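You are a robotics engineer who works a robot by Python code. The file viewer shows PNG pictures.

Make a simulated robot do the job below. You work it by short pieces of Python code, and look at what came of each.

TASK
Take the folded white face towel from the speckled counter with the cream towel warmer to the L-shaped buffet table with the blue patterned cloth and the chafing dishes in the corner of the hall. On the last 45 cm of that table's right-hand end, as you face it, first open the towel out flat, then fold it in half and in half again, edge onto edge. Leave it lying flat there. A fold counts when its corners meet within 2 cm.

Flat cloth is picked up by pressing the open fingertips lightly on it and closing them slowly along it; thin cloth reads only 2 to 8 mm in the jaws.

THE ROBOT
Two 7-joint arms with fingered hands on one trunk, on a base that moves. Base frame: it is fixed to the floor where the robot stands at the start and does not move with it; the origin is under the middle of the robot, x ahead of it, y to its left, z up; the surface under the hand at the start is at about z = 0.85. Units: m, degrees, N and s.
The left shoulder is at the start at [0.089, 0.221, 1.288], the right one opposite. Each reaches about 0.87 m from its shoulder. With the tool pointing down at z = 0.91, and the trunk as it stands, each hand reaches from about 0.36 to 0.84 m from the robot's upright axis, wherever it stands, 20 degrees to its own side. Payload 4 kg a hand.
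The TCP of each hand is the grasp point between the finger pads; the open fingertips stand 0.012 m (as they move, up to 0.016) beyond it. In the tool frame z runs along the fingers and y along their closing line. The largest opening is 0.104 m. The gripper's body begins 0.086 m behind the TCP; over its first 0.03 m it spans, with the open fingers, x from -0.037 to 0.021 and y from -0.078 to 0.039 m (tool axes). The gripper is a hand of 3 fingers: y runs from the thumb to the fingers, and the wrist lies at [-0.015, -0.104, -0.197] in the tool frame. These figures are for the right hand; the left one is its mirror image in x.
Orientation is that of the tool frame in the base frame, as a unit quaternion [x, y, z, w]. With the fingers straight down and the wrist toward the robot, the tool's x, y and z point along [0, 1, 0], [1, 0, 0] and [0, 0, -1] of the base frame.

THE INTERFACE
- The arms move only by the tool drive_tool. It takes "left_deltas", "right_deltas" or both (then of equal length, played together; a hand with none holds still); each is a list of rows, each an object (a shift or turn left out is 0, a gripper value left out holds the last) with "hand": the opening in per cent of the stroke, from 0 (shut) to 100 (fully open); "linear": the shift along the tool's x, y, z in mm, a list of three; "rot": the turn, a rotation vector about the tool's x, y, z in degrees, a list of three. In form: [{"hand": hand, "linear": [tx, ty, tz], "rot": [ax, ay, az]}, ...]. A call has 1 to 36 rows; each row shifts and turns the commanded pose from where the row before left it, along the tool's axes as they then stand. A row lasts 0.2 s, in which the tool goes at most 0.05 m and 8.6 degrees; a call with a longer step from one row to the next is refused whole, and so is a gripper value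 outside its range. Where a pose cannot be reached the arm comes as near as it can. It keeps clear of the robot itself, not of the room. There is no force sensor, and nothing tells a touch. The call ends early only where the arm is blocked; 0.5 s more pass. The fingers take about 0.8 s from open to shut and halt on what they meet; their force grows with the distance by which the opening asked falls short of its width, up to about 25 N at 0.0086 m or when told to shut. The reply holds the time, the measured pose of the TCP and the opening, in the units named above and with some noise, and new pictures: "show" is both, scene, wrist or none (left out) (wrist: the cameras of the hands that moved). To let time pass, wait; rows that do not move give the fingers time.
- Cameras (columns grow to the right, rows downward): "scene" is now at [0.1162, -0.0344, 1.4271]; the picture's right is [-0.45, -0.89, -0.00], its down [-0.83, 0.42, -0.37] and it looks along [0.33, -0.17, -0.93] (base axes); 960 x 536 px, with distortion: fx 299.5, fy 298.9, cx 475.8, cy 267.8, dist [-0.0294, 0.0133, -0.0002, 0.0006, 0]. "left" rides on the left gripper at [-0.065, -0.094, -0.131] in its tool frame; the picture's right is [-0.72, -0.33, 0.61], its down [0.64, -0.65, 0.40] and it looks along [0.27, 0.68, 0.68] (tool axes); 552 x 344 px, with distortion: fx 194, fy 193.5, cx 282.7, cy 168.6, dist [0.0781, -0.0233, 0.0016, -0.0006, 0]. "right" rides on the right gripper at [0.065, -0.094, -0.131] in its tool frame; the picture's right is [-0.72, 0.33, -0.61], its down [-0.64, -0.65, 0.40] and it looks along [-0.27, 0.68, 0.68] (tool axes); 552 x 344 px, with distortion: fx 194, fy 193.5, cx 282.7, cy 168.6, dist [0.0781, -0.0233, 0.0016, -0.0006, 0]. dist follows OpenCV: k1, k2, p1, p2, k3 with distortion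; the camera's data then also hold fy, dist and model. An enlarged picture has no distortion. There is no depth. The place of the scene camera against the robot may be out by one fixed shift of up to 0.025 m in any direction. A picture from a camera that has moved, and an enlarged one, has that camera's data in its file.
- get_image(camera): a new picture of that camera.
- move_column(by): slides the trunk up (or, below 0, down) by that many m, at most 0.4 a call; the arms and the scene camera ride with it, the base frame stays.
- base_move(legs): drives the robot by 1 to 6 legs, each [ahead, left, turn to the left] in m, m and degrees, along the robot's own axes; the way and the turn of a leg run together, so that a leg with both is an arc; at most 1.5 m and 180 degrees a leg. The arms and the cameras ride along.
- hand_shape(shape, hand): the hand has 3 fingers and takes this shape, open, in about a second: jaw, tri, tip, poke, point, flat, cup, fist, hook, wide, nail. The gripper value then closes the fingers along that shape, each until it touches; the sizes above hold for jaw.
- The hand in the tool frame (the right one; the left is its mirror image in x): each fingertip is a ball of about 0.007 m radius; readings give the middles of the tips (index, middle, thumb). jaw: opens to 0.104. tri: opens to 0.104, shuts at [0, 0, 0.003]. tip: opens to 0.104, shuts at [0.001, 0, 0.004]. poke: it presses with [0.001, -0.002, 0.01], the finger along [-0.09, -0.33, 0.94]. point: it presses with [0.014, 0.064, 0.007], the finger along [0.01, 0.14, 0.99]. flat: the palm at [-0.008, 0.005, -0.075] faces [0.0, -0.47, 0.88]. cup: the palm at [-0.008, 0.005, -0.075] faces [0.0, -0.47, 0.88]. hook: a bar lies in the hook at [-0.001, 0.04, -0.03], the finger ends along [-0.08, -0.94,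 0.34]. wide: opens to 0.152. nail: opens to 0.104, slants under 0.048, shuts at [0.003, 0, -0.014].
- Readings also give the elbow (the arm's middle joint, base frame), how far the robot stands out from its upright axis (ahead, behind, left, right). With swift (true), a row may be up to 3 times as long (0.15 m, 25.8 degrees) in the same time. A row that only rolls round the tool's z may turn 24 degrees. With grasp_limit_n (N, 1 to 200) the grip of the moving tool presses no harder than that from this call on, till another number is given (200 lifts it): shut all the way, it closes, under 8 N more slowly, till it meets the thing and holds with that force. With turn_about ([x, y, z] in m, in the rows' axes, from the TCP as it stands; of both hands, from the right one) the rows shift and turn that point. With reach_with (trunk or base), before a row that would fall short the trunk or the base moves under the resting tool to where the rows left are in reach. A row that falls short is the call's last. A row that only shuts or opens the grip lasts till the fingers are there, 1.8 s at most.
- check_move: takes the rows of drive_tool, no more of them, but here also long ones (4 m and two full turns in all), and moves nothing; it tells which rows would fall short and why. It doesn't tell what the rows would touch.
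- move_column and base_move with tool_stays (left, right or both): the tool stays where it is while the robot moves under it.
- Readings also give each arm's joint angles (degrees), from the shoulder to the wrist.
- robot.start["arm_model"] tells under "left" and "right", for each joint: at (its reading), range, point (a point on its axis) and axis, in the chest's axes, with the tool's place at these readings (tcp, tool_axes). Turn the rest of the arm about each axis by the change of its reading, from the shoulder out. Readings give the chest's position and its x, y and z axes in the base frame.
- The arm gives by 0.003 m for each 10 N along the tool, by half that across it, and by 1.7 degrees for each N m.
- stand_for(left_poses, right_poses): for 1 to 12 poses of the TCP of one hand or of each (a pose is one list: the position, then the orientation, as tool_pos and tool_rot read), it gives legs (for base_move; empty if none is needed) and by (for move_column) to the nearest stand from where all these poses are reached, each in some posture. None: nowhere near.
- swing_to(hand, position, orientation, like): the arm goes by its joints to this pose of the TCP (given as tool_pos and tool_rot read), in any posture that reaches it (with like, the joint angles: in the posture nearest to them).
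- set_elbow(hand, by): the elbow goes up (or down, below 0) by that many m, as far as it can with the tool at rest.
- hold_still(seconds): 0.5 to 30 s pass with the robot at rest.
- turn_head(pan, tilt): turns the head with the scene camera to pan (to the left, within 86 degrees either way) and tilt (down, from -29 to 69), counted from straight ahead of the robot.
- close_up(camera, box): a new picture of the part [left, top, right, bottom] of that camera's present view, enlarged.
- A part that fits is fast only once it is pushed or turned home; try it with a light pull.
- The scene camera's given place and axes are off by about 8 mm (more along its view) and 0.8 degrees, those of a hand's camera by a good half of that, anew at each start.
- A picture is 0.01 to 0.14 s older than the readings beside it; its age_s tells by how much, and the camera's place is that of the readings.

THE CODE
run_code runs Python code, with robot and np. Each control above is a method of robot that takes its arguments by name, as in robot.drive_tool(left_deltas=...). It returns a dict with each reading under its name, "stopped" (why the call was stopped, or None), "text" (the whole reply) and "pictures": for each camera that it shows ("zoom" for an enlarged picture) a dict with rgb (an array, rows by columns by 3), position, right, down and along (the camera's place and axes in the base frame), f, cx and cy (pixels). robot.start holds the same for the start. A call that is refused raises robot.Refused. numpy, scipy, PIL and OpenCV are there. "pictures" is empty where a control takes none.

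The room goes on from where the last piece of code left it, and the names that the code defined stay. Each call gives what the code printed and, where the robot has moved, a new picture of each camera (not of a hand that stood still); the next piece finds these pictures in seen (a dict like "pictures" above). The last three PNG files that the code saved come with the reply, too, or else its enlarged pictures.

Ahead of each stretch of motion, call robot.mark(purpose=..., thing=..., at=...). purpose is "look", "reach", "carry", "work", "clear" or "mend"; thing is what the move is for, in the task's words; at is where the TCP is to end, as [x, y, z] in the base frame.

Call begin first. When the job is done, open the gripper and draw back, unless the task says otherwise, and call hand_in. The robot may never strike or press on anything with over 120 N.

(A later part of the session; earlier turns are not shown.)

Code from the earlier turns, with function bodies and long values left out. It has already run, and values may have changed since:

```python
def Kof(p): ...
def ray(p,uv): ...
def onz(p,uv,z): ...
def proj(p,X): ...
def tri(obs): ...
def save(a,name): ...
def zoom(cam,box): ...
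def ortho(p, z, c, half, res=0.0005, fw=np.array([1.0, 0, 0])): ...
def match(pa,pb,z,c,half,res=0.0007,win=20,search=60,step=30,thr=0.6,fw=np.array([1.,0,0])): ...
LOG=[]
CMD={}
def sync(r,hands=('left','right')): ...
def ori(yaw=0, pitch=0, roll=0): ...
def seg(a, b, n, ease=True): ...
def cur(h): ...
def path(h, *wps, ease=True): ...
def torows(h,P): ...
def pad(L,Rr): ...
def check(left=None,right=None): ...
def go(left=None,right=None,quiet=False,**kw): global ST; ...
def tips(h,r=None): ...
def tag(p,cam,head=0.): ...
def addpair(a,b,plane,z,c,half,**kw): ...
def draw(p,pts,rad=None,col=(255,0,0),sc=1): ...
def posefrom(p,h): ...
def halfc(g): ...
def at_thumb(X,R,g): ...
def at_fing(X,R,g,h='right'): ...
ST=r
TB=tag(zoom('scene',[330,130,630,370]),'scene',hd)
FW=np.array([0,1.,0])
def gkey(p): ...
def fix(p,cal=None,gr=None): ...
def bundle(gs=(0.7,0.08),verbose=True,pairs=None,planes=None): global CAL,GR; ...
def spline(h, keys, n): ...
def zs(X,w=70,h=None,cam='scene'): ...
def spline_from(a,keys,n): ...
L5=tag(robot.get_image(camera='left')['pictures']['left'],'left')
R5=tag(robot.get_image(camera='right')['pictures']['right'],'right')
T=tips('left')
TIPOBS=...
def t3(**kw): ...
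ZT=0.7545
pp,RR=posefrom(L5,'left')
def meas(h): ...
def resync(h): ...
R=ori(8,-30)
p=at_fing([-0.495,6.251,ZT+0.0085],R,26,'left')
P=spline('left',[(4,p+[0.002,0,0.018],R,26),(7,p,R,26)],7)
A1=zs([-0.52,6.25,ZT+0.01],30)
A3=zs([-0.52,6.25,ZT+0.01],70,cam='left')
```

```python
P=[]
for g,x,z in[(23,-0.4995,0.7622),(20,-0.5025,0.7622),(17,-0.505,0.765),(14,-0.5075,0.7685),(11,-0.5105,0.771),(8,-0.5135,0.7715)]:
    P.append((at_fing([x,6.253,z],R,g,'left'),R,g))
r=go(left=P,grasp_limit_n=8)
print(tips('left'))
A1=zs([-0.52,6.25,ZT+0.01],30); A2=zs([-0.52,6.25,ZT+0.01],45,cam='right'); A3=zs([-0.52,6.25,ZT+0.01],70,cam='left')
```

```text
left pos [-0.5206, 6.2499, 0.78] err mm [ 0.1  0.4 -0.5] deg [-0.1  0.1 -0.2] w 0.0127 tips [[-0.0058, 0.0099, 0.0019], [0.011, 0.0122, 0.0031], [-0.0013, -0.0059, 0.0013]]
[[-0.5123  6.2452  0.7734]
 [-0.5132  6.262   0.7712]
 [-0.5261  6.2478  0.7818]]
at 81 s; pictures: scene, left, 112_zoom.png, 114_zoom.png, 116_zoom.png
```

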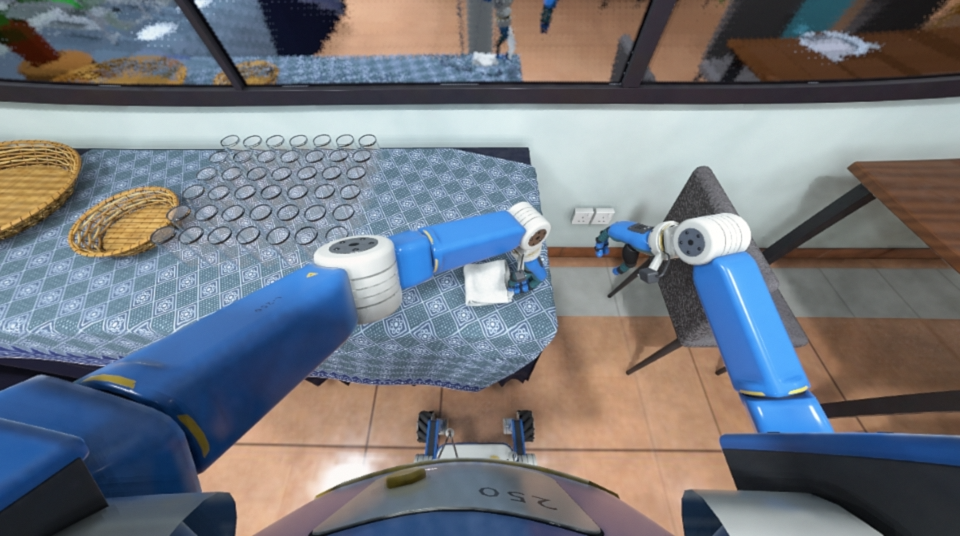

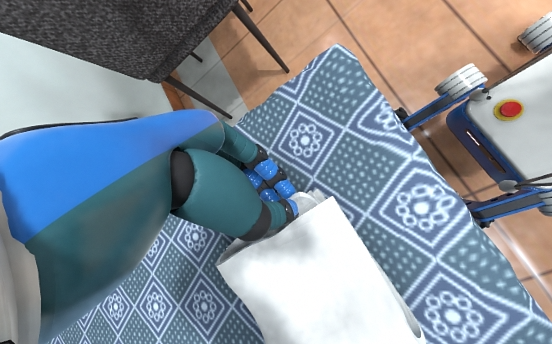

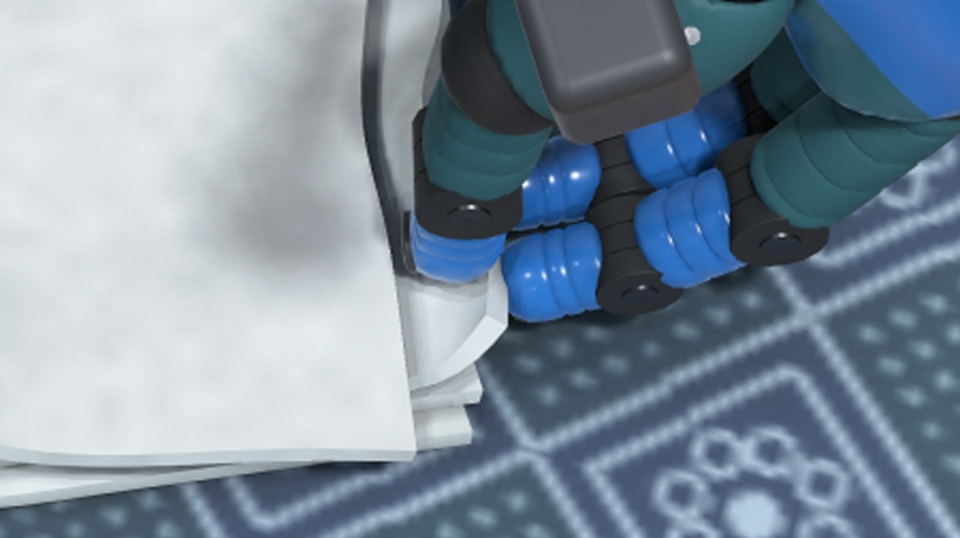

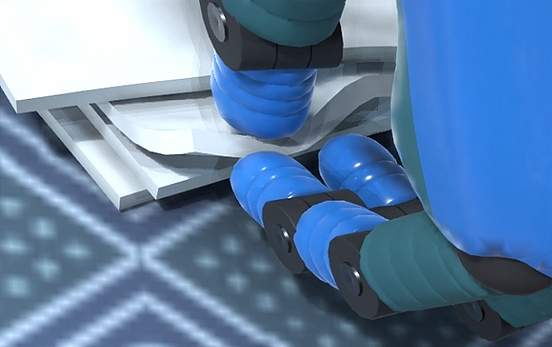

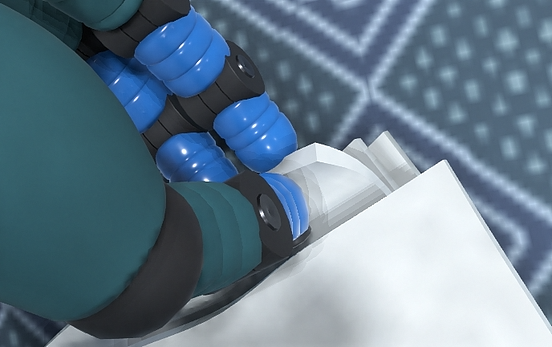

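```python
B2=zs([-0.52,6.25,ZT+0.022],22,cam='right'); B3=zs([-0.52,6.25,ZT+0.022],35,cam='left')
print('corner',t3(A1=[495,320],A2=[160,152],A3=[316,146]))
save(np.hstack([draw(B2,tips('left'),0.007),draw(B3,tips('left'),0.007)]),'a.png')
print(ST['text'])
```

```text
corner (array([-0.5199,  6.2324,  0.7787]), array([2.4, 3.7, 1.5]))
time_s: 80.3
left_tool_pos: [-0.5206, 6.2499, 0.78]
left_tool_rot: [0.635, 0.728, -0.196, -0.17]
left_gripper_width: 0.0127
left_shape: jaw
left_fingertips: [[-0.0058, 0.0099, 0.0019], [0.011, 0.0122, 0.0031], [-0.0013, -0.0059, 0.0013]]
left_joint angles: [60.2, -1.4, -73.3, 46.1, 63.2, -66.3, -22.8]
left_elbow: [-0.7651, 6.0908, 1.1156]
right_tool_pos: [-0.3189, 6.2492, 0.8992]
right_tool_rot: [-0.193, 0.981, 0.001, -0.002]
right_gripper_width: 0.0368
right_shape: jaw
right_fingertips: [[0.0053, 0.0255, 0.0039], [-0.0108, 0.0251, 0.0042], [-0.0004, -0.0262, 0.0032]]
right_joint angles: [2.1, 35.2, 0.5, 111.2, 44.0, -72.7, -9.8]
right_elbow: [-0.2177, 5.8482, 1.0158]
left joints allow a turn about the tool's z of: [10.0, -80.0]
trunk travel left (down, up): [-0.69, 0.25]
robot x, y, heading: [-0.6311, 5.7458, 89.5]
stands out: [0.577, 0.334, 0.306, 0.484]
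chest position: [-0.6285, 5.7447, 1.2734]
chest axes: [[0.0125, 0.9999, -0.0023], [-0.9999, 0.0125, 0.0018], [0.0019, 0.0023, 1.0]]
head pan, tilt: [-0.1, 58.0]
at 81 s; pictures: a.png
```

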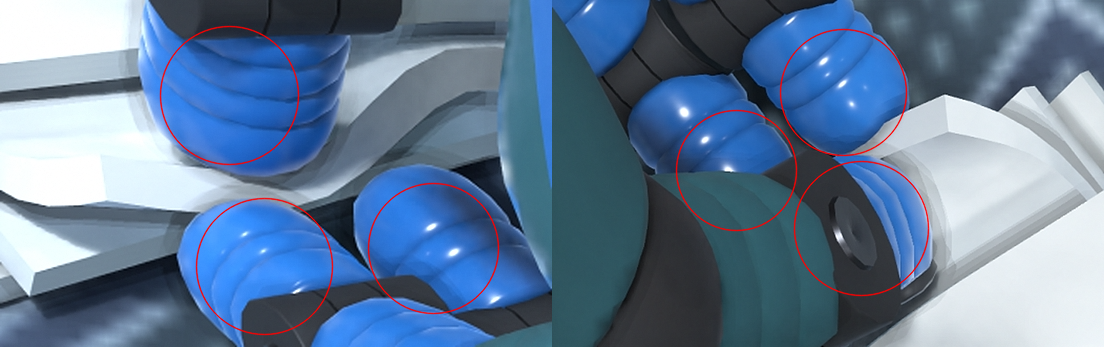

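```python
robot.mark(purpose='work',thing='white face towel: open it out',at=[-0.74,6.25,ZT+0.03])
p,R,g=cur('left')
P=[(p,R,0),(p,R,0)]+spline_from((p,R,0),[(6,p+[-0.004,0,0.028],ori(8,-26),0)],6)
r=go(left=P)
print(tips('left'))
A1=zs([-0.53,6.25,ZT+0.03],35); A2=zs([-0.53,6.25,ZT+0.03],55,cam='right'); A3=zs([-0.53,6.25,ZT+0.04],70,cam='left')
```

```text
left pos [-0.5254, 6.2491, 0.8085] err mm [-0.7 -0.4 -0. ] deg [ 0.1  0.2 -0.2] w 0.0056 tips [[-0.0055, 0.009, 0.0032], [0.0109, 0.0084, 0.0016], [0.0003, -0.0044, 0.0014]]
[[-0.5181  6.2446  0.8016]
 [-0.5201  6.2608  0.8034]
 [-0.53    6.2488  0.8092]]
at 83 s; pictures: scene, left, 124_zoom.png, 126_zoom.png, 128_zoom.png
```

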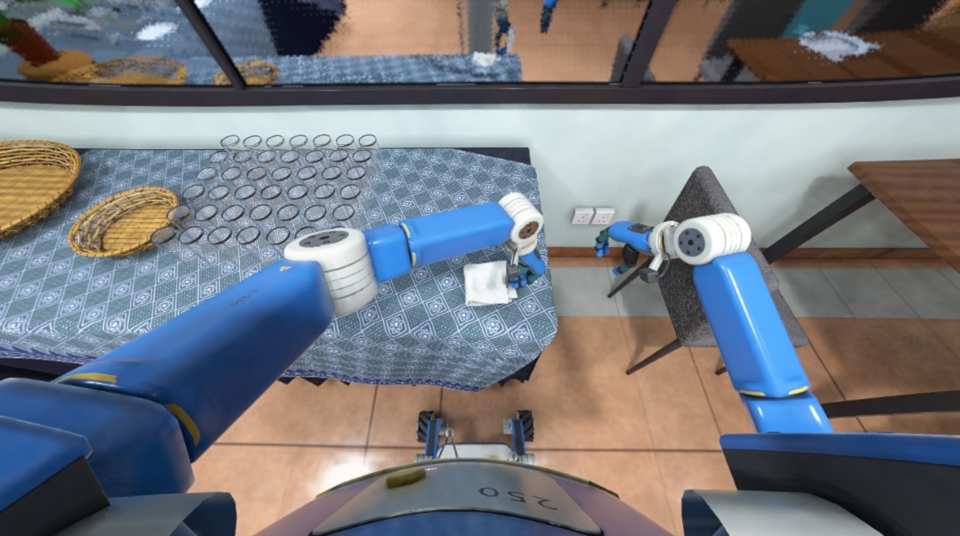

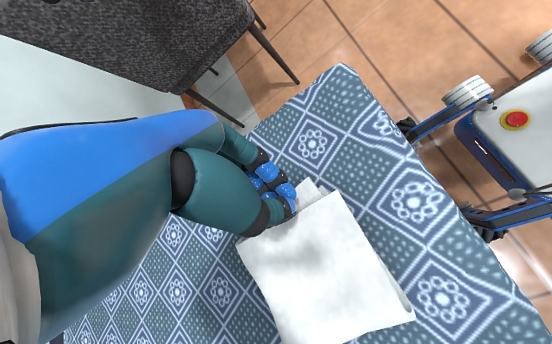

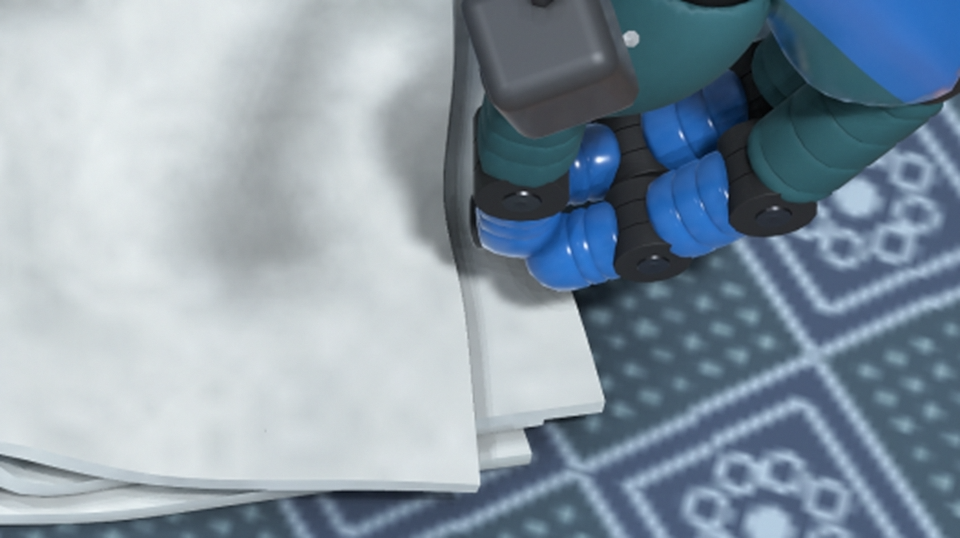

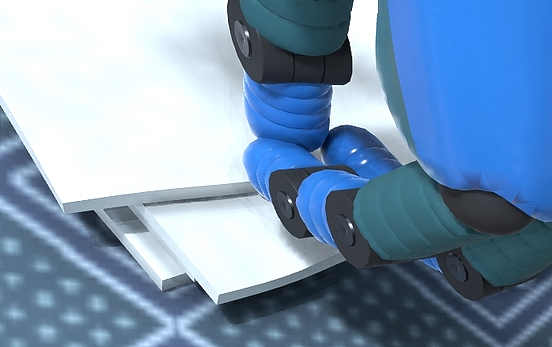

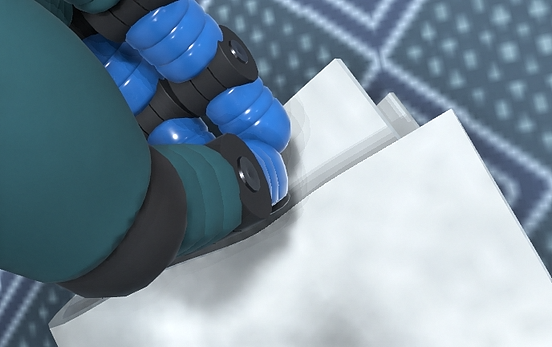

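```python
print('L4',t3(A1=[478,484],A2=[61,204],A3=[452,108]))
print('L3',t3(A1=[604,401],A2=[218,294],A3=[337,58]))
print('L1',t3(A1=[531,453],A2=[162,279],A3=[390,92]))
print([ (l[1],l[2],l[3]) for l in LOG if l[0]=='left'])
```

```text
L4 (array([-0.5348,  6.2116,  0.7743]), array([0.3, 0.5, 0.3]))
L3 (array([-0.5097,  6.2301,  0.7702]), array([0.4, 0.2, 0.4]))
L1 (array([-0.5227,  6.225 ,  0.7593]), array([0.3, 0.2, 0.3]))
[(np.float64(50.0), 0.0488, [[-0.0058, 0.0305, 0.0037], [0.0114, 0.0322, 0.0034], [-0.0009, -0.0316, 0.0031]]), (32.0, 0.0344, [[-0.006, 0.0229, 0.0034], [0.0105, 0.0237, 0.0038], [-0.0006, -0.0251, 0.0029]]), (26.0, 0.0274, [[-0.006, 0.0217, 0.0043], [0.0114, 0.0212, 0.004], [-0.0002, -0.0214, 0.0032]]), (8, 0.0127, [[-0.0058, 0.0099, 0.0019], [0.011, 0.0122, 0.0031], [-0.0013, -0.0059, 0.0013]]), (0.0, 0.0056, [[-0.0055, 0.009, 0.0032], [0.0109, 0.0084, 0.0016], [0.0003, -0.0044, 0.0014]])]
at 83 s; pictures: none, as the robot has not moved
```

```python
robot.mark(purpose='mend',thing='corner of the white face towel',at=[-0.533,6.248,0.781])
R=ori(6,-24);T0=np.array([-0.5425,6.2465,0.782])
p=at_thumb(T0,R,33)
P=spline('left',[(3,p+[0.001,0,0.018],R,33),(6,p,R,33)],6)
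for g,pt,dz in[(29,-25,0),(25,-25,0),(21,-24,0),(17,-22,0),(13,-21,0.0003),(9,-21,0.0006)]:
    Rr=ori(6,pt);P.append((at_thumb(T0+[0,0,dz],Rr,g),Rr,g))
for q in P[5:]: print(q[2],(q[0]+q[1].apply([0.0025,halfc(q[2])-0.0005,0.004])))
r=go(left=P)
print(tips('left'))
A1=zs([-0.53,6.25,ZT+0.02],30); A2=zs([-0.53,6.25,ZT+0.02],40,cam='right'); A3=zs([-0.53,6.25,ZT+0.02],60,cam='left')
```

```text
33.0 [-0.4989  6.2536  0.7613]
29 [-0.503   6.2532  0.7623]
25 [-0.5068  6.2528  0.764 ]
21 [-0.5102  6.2524  0.7663]
17 [-0.5135  6.2521  0.769 ]
13 [-0.5172  6.2517  0.7713]
9 [-0.521   6.2513  0.7731]
left pos [-0.5295, 6.249, 0.7799] err mm [ 0.6  1.2 -1.1] deg [ 0.2 -0.  -0.2] w 0.0175 tips [[-0.0054, 0.0101, 0.0013], [0.0114, 0.014, 0.0029], [-0.0013, -0.0088, 0.0004]]
[[-0.52    6.2446  0.7751]
 [-0.5187  6.2616  0.7722]
 [-0.5377  6.2469  0.7827]]
at 86 s; pictures: scene, left, 132_zoom.png, 134_zoom.png, 136_zoom.png
```

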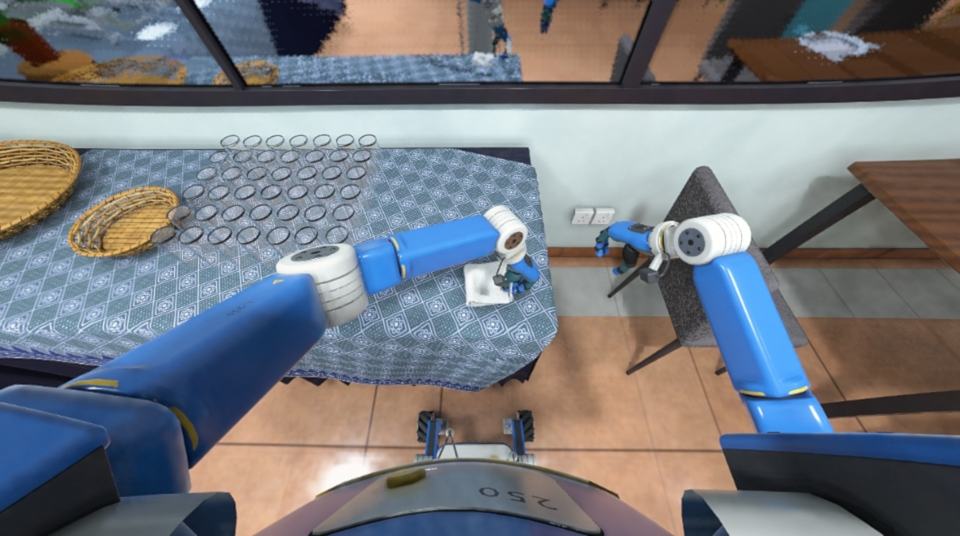

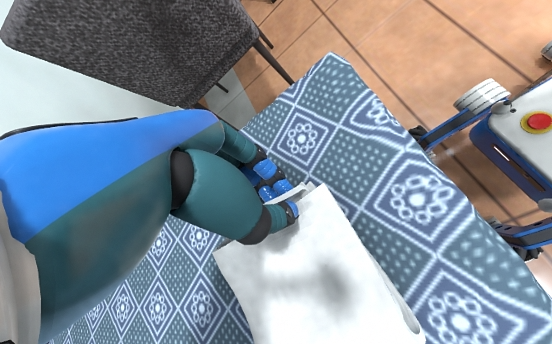

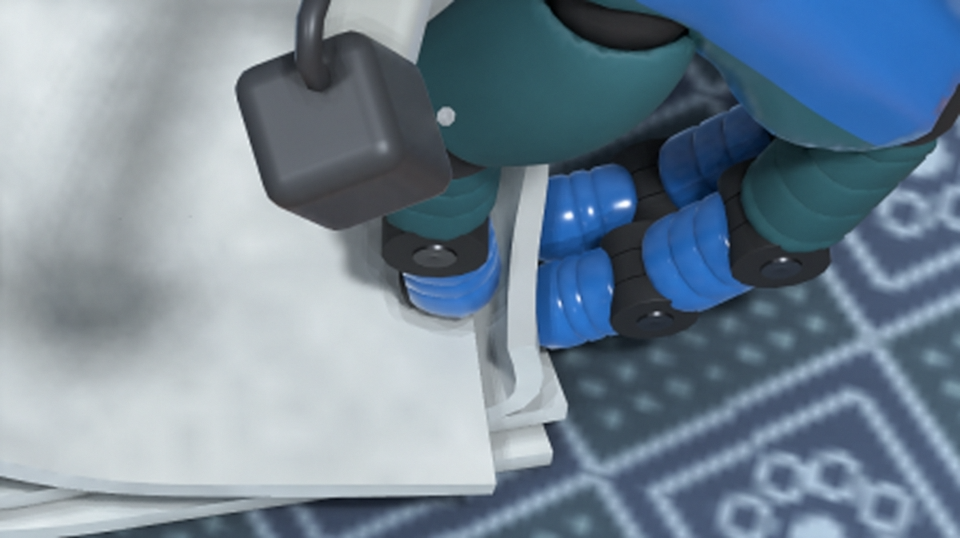

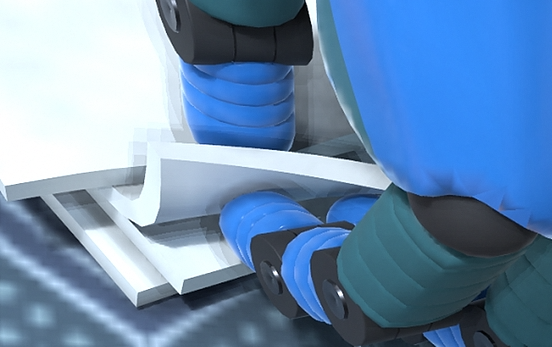

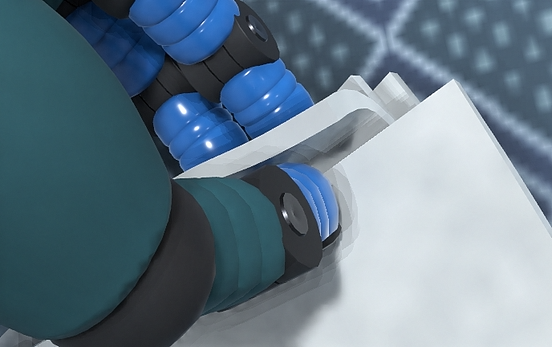

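```python
robot.mark(purpose='work',thing='white face towel: open it out',at=[-0.74,6.25,ZT+0.03])
p,R,g=cur('left')
P=[(p+[0,0,0.001],R,5),(p+[0,0,0.002],R,0),(p+[0,0,0.003],R,0)]
P+=spline_from(P[-1],[(6,p+[-0.006,0,0.032],ori(6,-18),0)],6)
r=go(left=P)
print(tips('left'))
A1=zs([-0.55,6.25,ZT+0.03],45); A2=zs([-0.54,6.25,ZT+0.03],55,cam='right'); A3=zs([-0.54,6.25,ZT+0.04],70,cam='left')
```

```text
left pos [-0.5369, 6.2487, 0.8136] err mm [-0.8  0.9  0.6] deg [0.2 0.3 0. ] w 0.013 tips [[-0.0054, 0.0103, 0.002], [0.0112, 0.0113, 0.0025], [-0.0002, -0.0062, -0.0003]]
[[-0.5272  6.2443  0.8084]
 [-0.5282  6.2609  0.8077]
 [-0.5426  6.2479  0.8158]]
at 88 s; pictures: scene, left, 140_zoom.png, 142_zoom.png, 144_zoom.png
```

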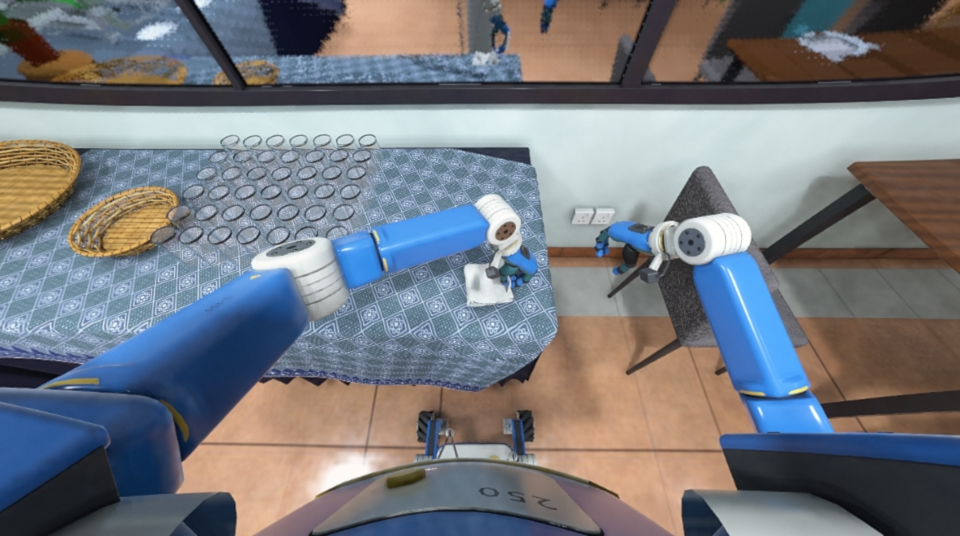

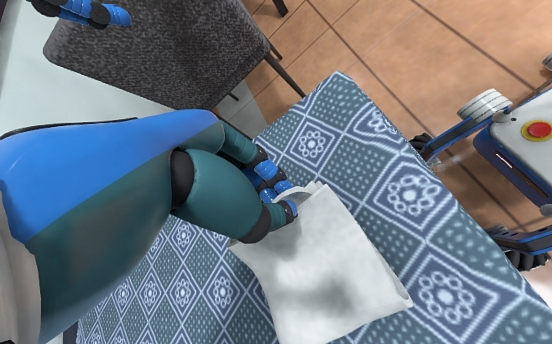

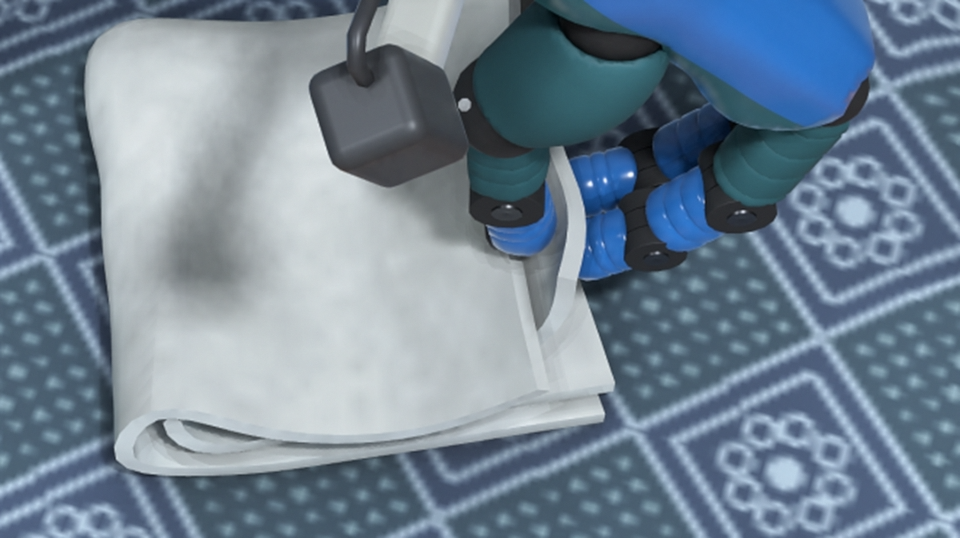

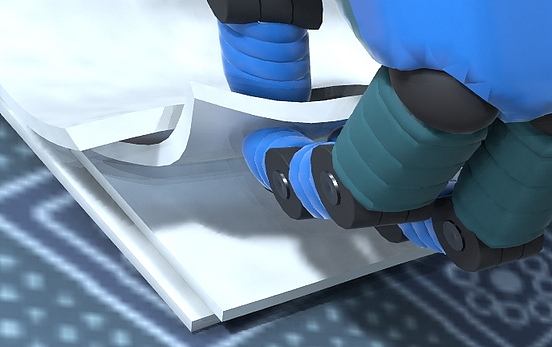

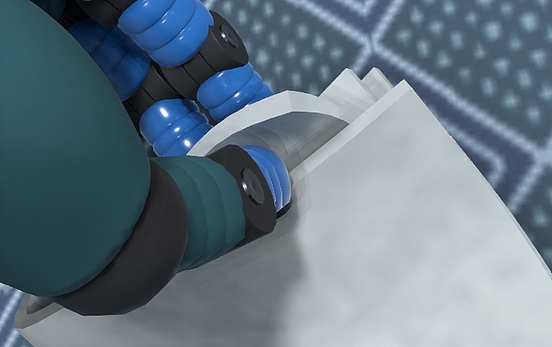

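```python
p,R,g=cur('left')
cx,cz=-0.645,0.765
a0=np.degrees(np.arctan2(p[2]-cz,p[0]-cx));r0=np.hypot(p[2]-cz,p[0]-cx);print(a0,r0)
n=18;P=[]
for i in range(1,n+1):
    t=i/n;t=0.6*t+0.4*(0.5-0.5*np.cos(np.pi*t))
    an=np.radians(a0+(164-a0)*t);rr=np.interp(t,[0,0.35,0.7,1],[r0,0.108,0.110,0.114])
    P.append((np.array([cx+rr*np.cos(an),6.248,cz+rr*np.sin(an)]),ori(6+10*t,-18+38*t),0))
r=check(left=P)
r=go(left=P)
A1=zs([-0.64,6.27,ZT+0.0],90); A2=zs([-0.68,6.25,ZT+0.02],70,cam='right'); A3=zs([-0.73,6.25,ZT+0.03],110,cam='left')
```

```text
23.812666899918156 0.11899086074282138
every row is in reach
left fingertips at the last pose, as now bent (base frame): [[-0.743, 6.245, 0.797], [-0.747, 6.262, 0.797], [-0.76, 6.246, 0.794]]
left pos [-0.7548, 6.2479, 0.7954] err mm [-0.2 -0.1 -1. ] deg [0.2 0.  0.2] w 0.0129 tips [[-0.0054, 0.0103, 0.002], [0.0112, 0.0113, 0.0025], [-0.0002, -0.0062, -0.0003]]
at 92 s; pictures: scene, left, 149_zoom.png, 151_zoom.png, 153_zoom.png
```

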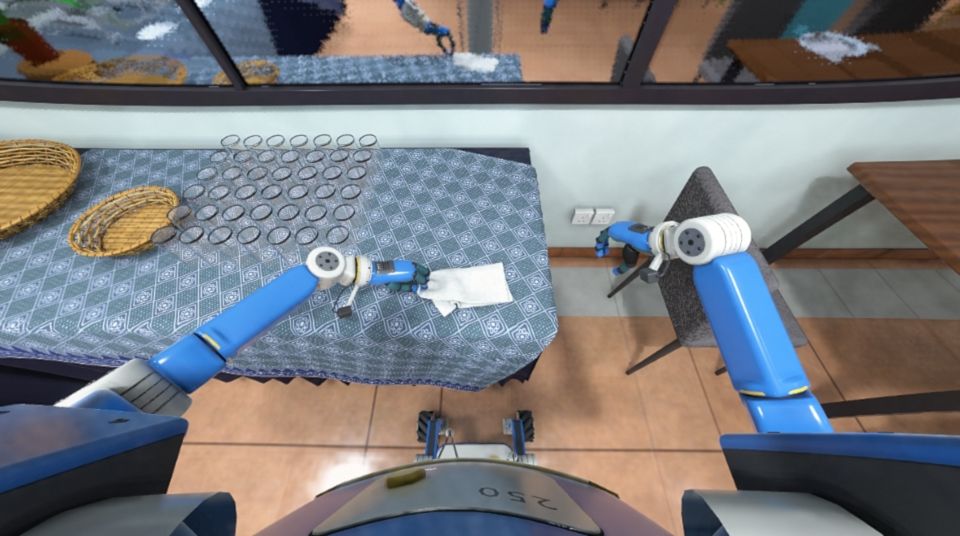

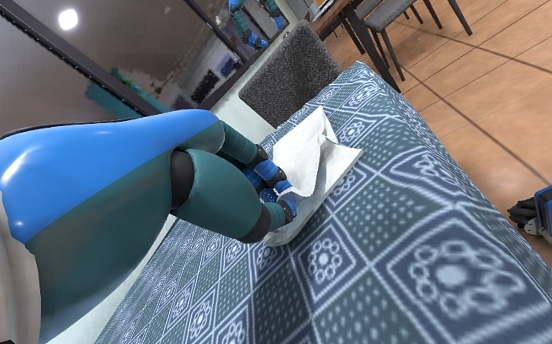

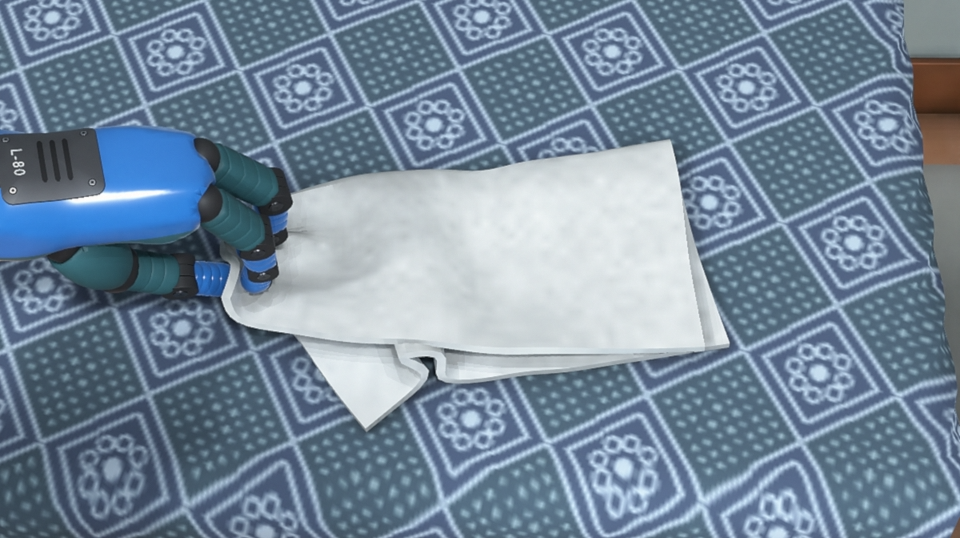

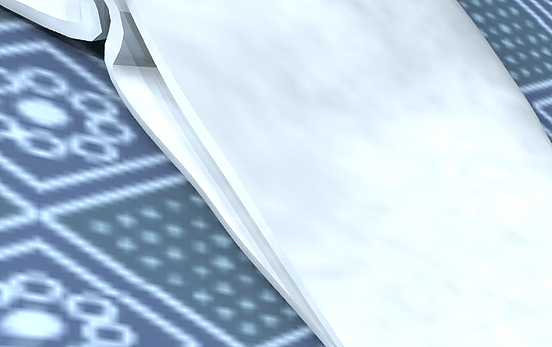

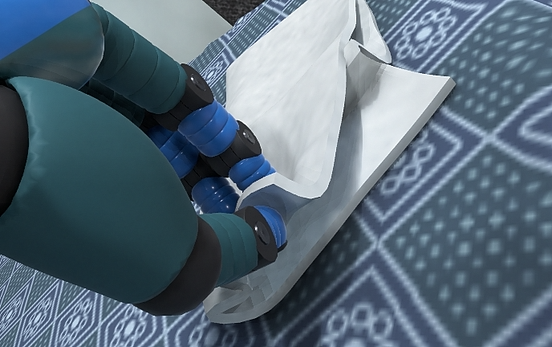

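```python
A1=zs([-0.55,6.25,ZT+0.0],35); A2=zs([-0.535,6.24,ZT+0.005],45,cam='right'); A3=zs([-0.55,6.24,ZT+0.005],35,cam='left')
```

```text
at 92 s; pictures: 156_zoom.png, 158_zoom.png, 160_zoom.png
```

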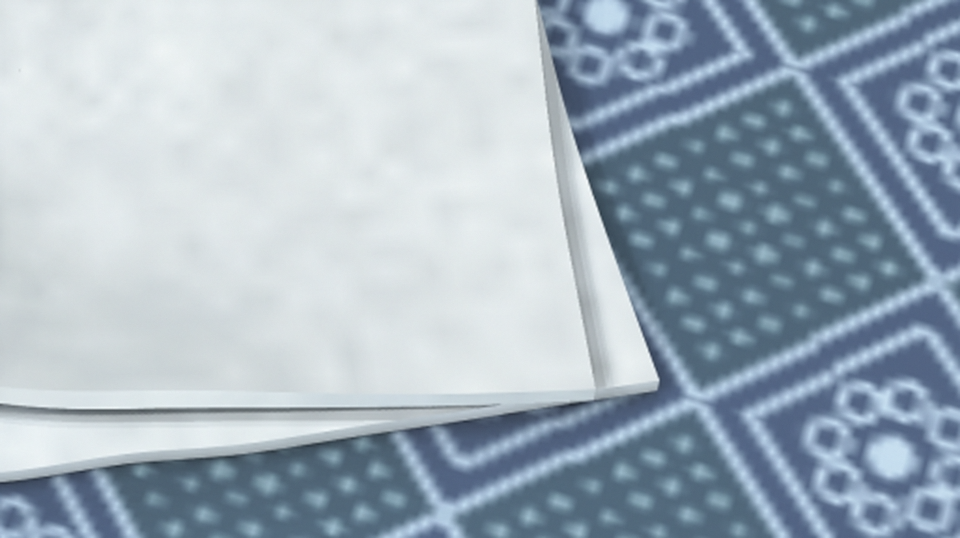

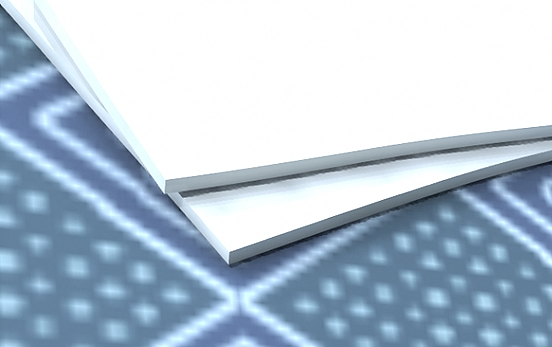

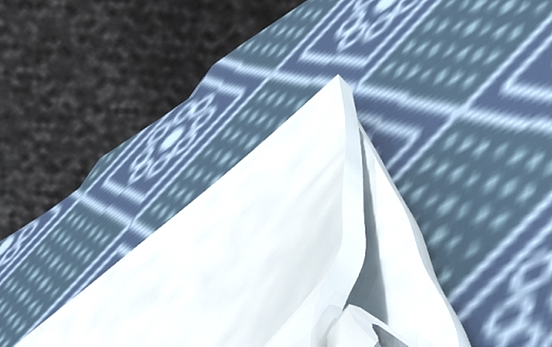

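```python
print('L2',t3(A1=[593,387],A2=[166,180],A3=[338,75]))
print('L1',t3(A1=[659,380],A2=[229,252]))
print('L2 edge',onz(fix(A1),[[450,391],[300,392],[150,394]],0.7645))
print('L1 edge',onz(fix(A1),[[450,412],[300,441],[150,457]],0.7585))
print('table ref',t3(A1=[699,398],A2=[241,300]))
```

```text
L2 (array([-0.5332,  6.2215,  0.7641]), array([0.2, 0.2, 0. ]))
L1 (array([-0.5201,  6.2258,  0.7578]), array([0.1, 0.1]))
L2 edge [[-0.5596  6.2213  0.7645]
 [-0.5871  6.2216  0.7645]
 [-0.6147  6.2218  0.7645]]
L1 edge [[-0.5593  6.2198  0.7585]
 [-0.5872  6.2145  0.7585]
 [-0.6149  6.2119  0.7585]]
table ref (array([-0.5123,  6.2244,  0.7528]), array([0., 0.]))
at 92 s; pictures: none, as the robot has not moved
```

```python
ZT=0.753
resync('right')
robot.mark(purpose='reach',thing='second corner of the white face towel',at=[-0.553,6.25,0.774])
R=ori(90,4);F0=np.array([-0.5515,6.2635,0.7708])
p=at_fing(F0,R,39)
print(p,p+R.apply([0,-halfc(39),0.0028]))
P=spline('right',[(6,[-0.50,6.238,0.84],ori(96,3),39),(10,p+[0,0,0.012],R,39)],10)
r=go(right=P)
print(tips('right'),meas('right')[0]-CMD['right'][0])
A1=zs([-0.55,6.24,ZT+0.01],35); A2=zs([-0.55,6.235,ZT+0.015],75,cam='right'); A3=zs([-0.55,6.24,ZT+0.015],35,cam='left')
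```

```text
right offset [ 1.2 -0.5 -0.5]
[-0.554   6.2361  0.7729] [-0.554   6.2086  0.7682]
right pos [-0.5579, 6.2366, 0.7843] err mm [-3.9  0.5 -0.6] deg [0.1 0.2 0. ] w 0.0403 tips [[0.0057, 0.0283, 0.0043], [-0.0104, 0.0275, 0.0037], [0.0004, -0.0285, 0.0031]]
[[-0.5636  6.2651  0.7821]
 [-0.5475  6.2643  0.7825]
 [-0.5583  6.2084  0.7792]] [-0.0011  0.0001 -0.0006]
at 95 s; pictures: scene, right, 165_zoom.png, 167_zoom.png, 169_zoom.png
```

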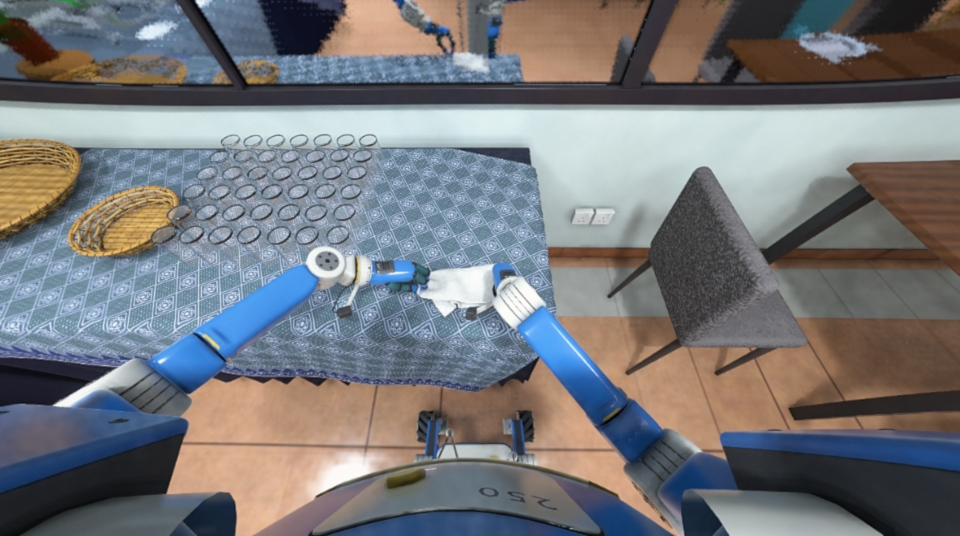

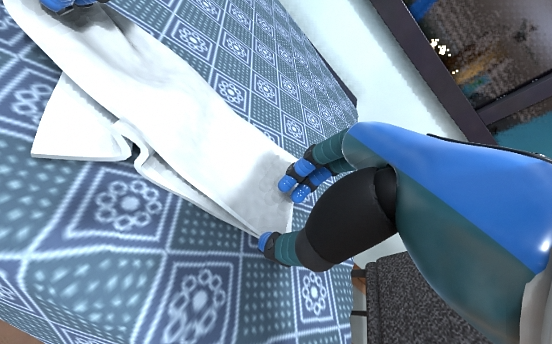

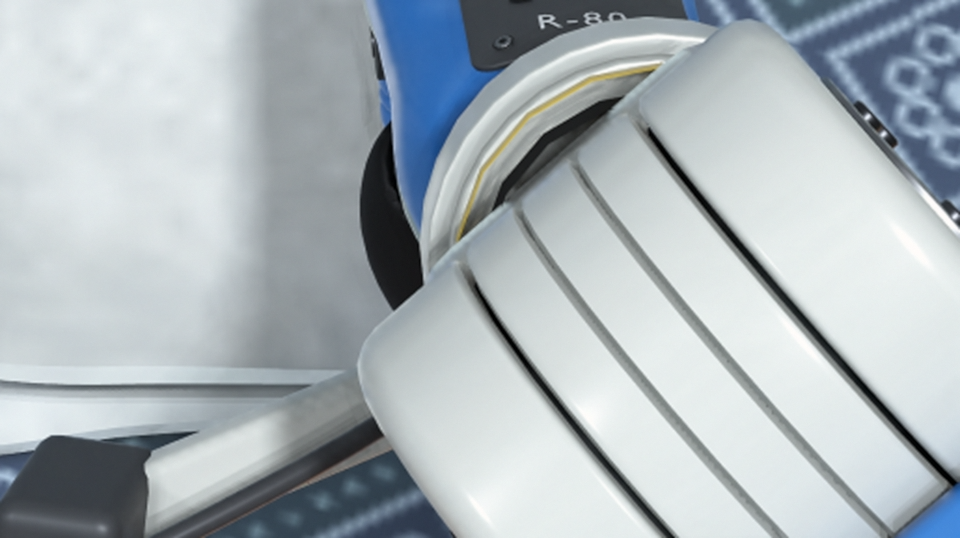

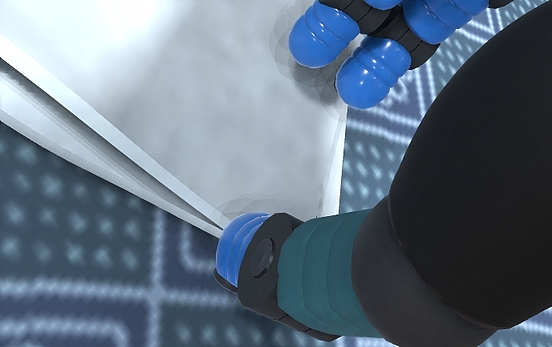

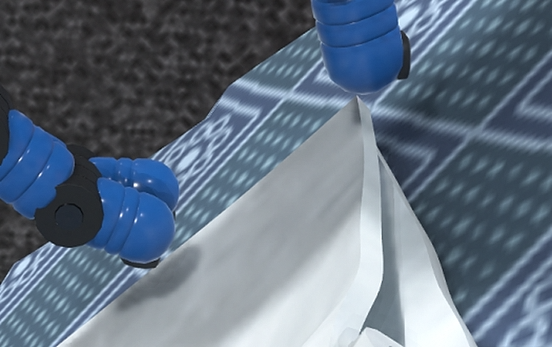

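```python
pp,RR=meas('right');T=pp+RR.apply(ST['right_fingertips']);print(T)
save(np.hstack([draw(A2,T,0.007),draw(A3,T,0.007)]),'a.png')
print('index',t3(A2=[316,42],A3=[139,226]),'thumb',t3(A2=[245,247],A3=[358,58]))
print('L2 corner',onz(fix(A3),[359,97],0.7641), proj(fix(A3),[-0.5332,6.2215,0.7641]))
```

```text
[[-0.5607  6.2647  0.782 ]
 [-0.5446  6.2638  0.7825]
 [-0.5556  6.2079  0.7793]]
index (array([-0.561 ,  6.2656,  0.7825]), array([0.5, 0.5])) thumb (array([-0.5572,  6.2101,  0.7794]), array([1., 1.]))
L2 corner [-0.5305  6.2209  0.7641] [[357.4676 103.5178]]
at 95 s; pictures: a.png
```

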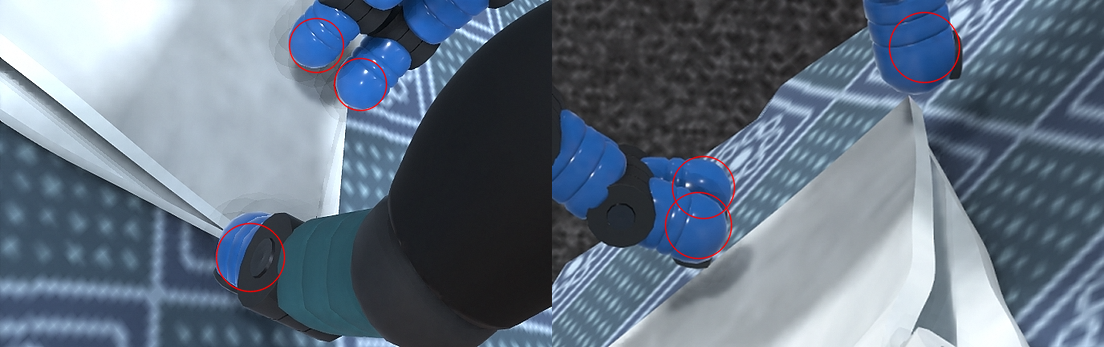

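```python
R=ori(90,2);F0=np.array([-0.5505,6.2635,0.7712])
p=at_fing(F0,R,39)
P=spline('right',[(3,p,R,39)],3)
for g in(35,31,27,23,19,15):
    Rr=ori(90,2+ (39-g)*0.05);P.append((at_fing(F0,Rr,g),Rr,g))
print([(q[0]+q[1].apply([0,-halfc(q[2]),0.0028])).round(4) for q in P[2:]])
r=go(right=P,grasp_limit_n=8)
print(tips('right'),meas('right')[0]-CMD['right'][0])
A2=zs([-0.55,6.24,ZT+0.015],75,cam='right'); A3=zs([-0.55,6.24,ZT+0.015],35,cam='left')
```

```text
[array([-0.553 ,  6.2086,  0.7705]), array([-0.553 ,  6.2127,  0.7705]), array([-0.553 ,  6.2169,  0.7704]), array([-0.553 ,  6.221 ,  0.7705]), array([-0.553 ,  6.2252,  0.7705]), array([-0.553 ,  6.2293,  0.7706]), array([-0.553 ,  6.2334,  0.7707])]
right pos [-0.5545, 6.2494, 0.7752] err mm [-1.5  0.9  0.8] deg [-0.1 -0.1  0.1] w 0.0173 tips [[0.0065, 0.0117, 0.0027], [-0.0106, 0.0147, 0.0025], [0.0005, -0.0099, 0.0016]]
[[-0.561   6.2612  0.7731]
 [-0.5439  6.2642  0.7735]
 [-0.555   6.2396  0.7731]] [-0.0015 -0.0006 -0.    ]
at 98 s; pictures: scene, right, 175_zoom.png, 177_zoom.png
```

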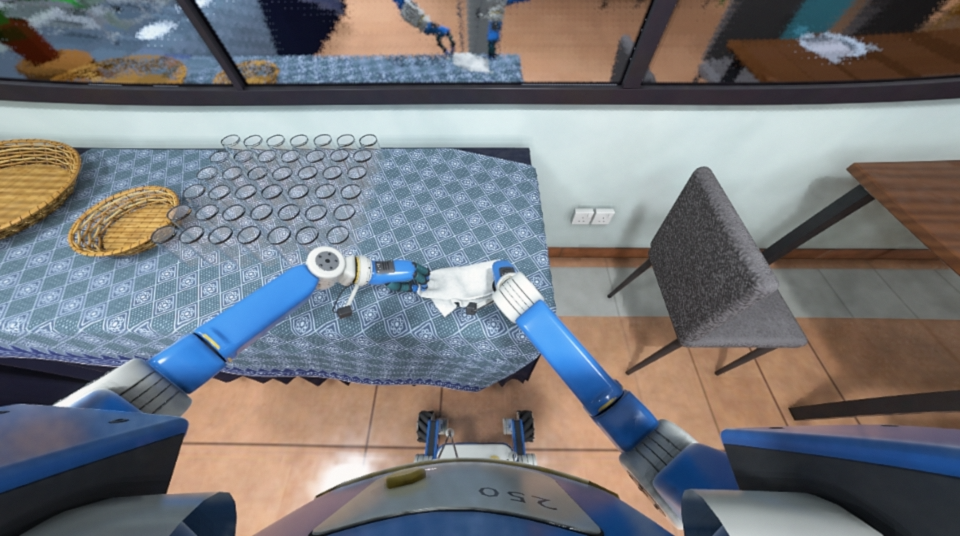

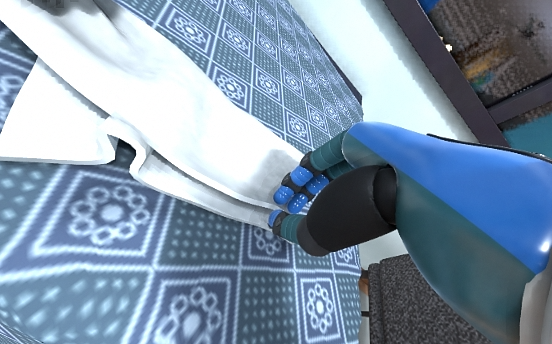

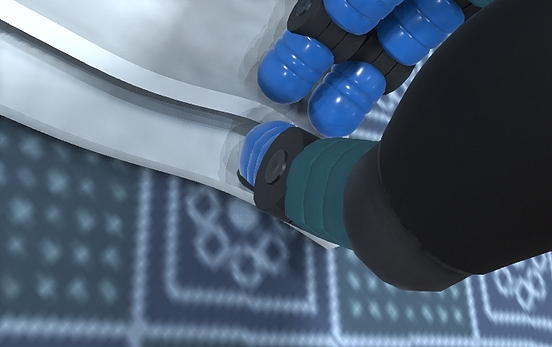

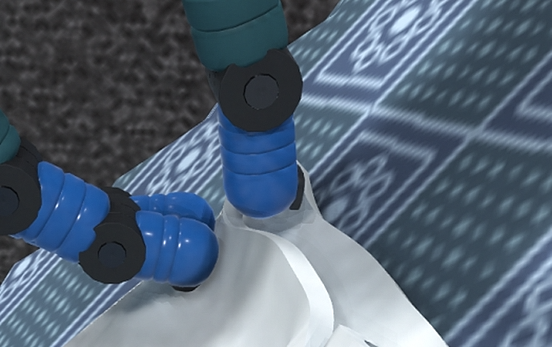

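```python
A1=zs([-0.62,6.28,ZT+0.01],60); A2=zs([-0.57,6.26,ZT+0.015],110,cam='right'); A3=zs([-0.56,6.27,ZT+0.015],55,cam='left')
```

```text
at 98 s; pictures: 180_zoom.png, 182_zoom.png, 184_zoom.png
```

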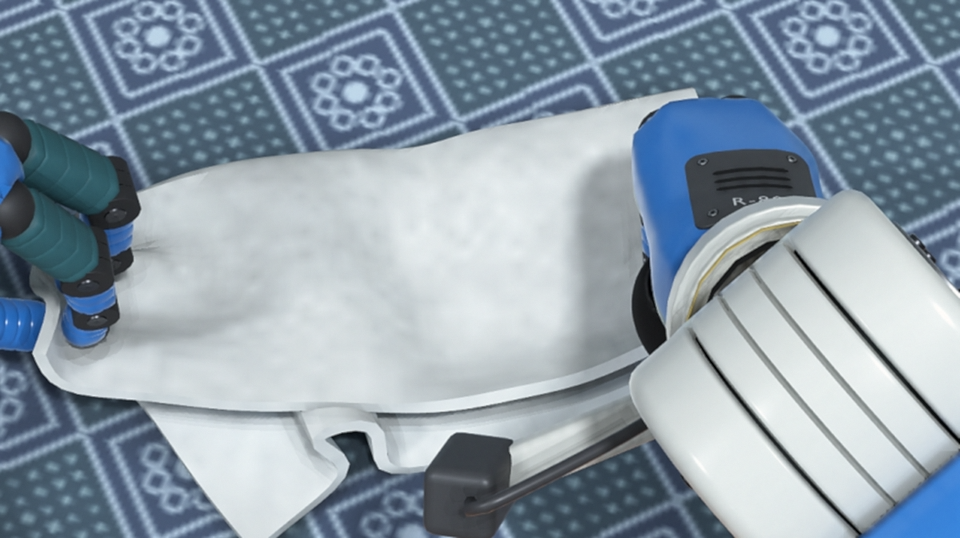

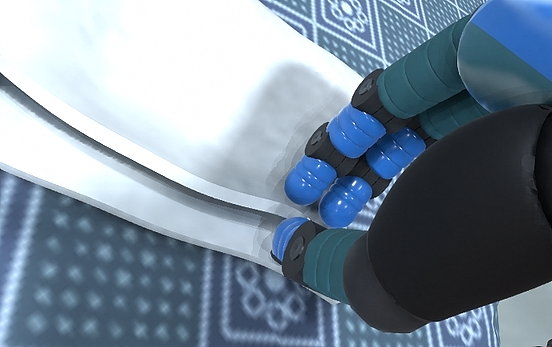

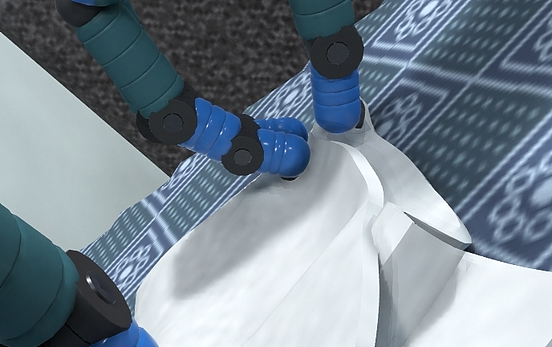

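```python
print('L2 edge',onz(fix(A3),[[313,134],[345,143],[378,180]],0.765),onz(fix(A2),[[280,208],[200,180],[100,128]],0.765))
print('side edge',onz(fix(A3),[[280,119],[200,205],[160,240]],0.765))
robot.mark(purpose='mend',thing='second corner of the white face towel',at=[-0.553,6.275,0.772])
Th=np.array([-0.553,6.2345,0.7700])
P=[]
for g,pt,dz in[(22,5,0.001),(30,7,0.0015),(38,7,0.001),(38,3,0.0005),(38,-1,0)]:
    Rr=ori(90,pt);P.append((at_thumb(Th+[0,0,dz],Rr,g),Rr,g))
F0=P[-1][0]+P[-1][1].apply([-0.0025,halfc(38)-0.0005,0.004]);print(F0)
r=go(right=P)
print(tips('right'),meas('right')[0]-CMD['right'][0])
A2=zs([-0.55,6.26,ZT+0.015],75,cam='right'); A3=zs([-0.55,6.265,ZT+0.015],40,cam='left')
```

```text
L2 edge [[-0.5395  6.2584  0.765 ]
 [-0.5653  6.2443  0.765 ]
 [-0.6044  6.2326  0.765 ]] [[-0.5618  6.2529  0.765 ]
 [-0.5915  6.2418  0.765 ]
 [-0.6247  6.2349  0.765 ]]
side edge [[-0.5025  6.276   0.765 ]
 [-0.5228  6.3168  0.765 ]
 [-0.5256  6.339   0.765 ]]
[-0.5505  6.2883  0.7681]
right pos [-0.555, 6.262, 0.7738] err mm [-2.   0.3  1.3] deg [ 0.2  0.1 -0.1] w 0.0399 tips [[0.0053, 0.0271, 0.0043], [-0.011, 0.0265, 0.0039], [0.0004, -0.0272, 0.0037]]
[[-0.5603  6.289   0.7691]
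 [-0.544   6.2884  0.7695]
 [-0.5555  6.2348  0.7705]] [-0.0003  0.0004  0.0018]
at 99 s; pictures: scene, right, 188_zoom.png, 190_zoom.png
```

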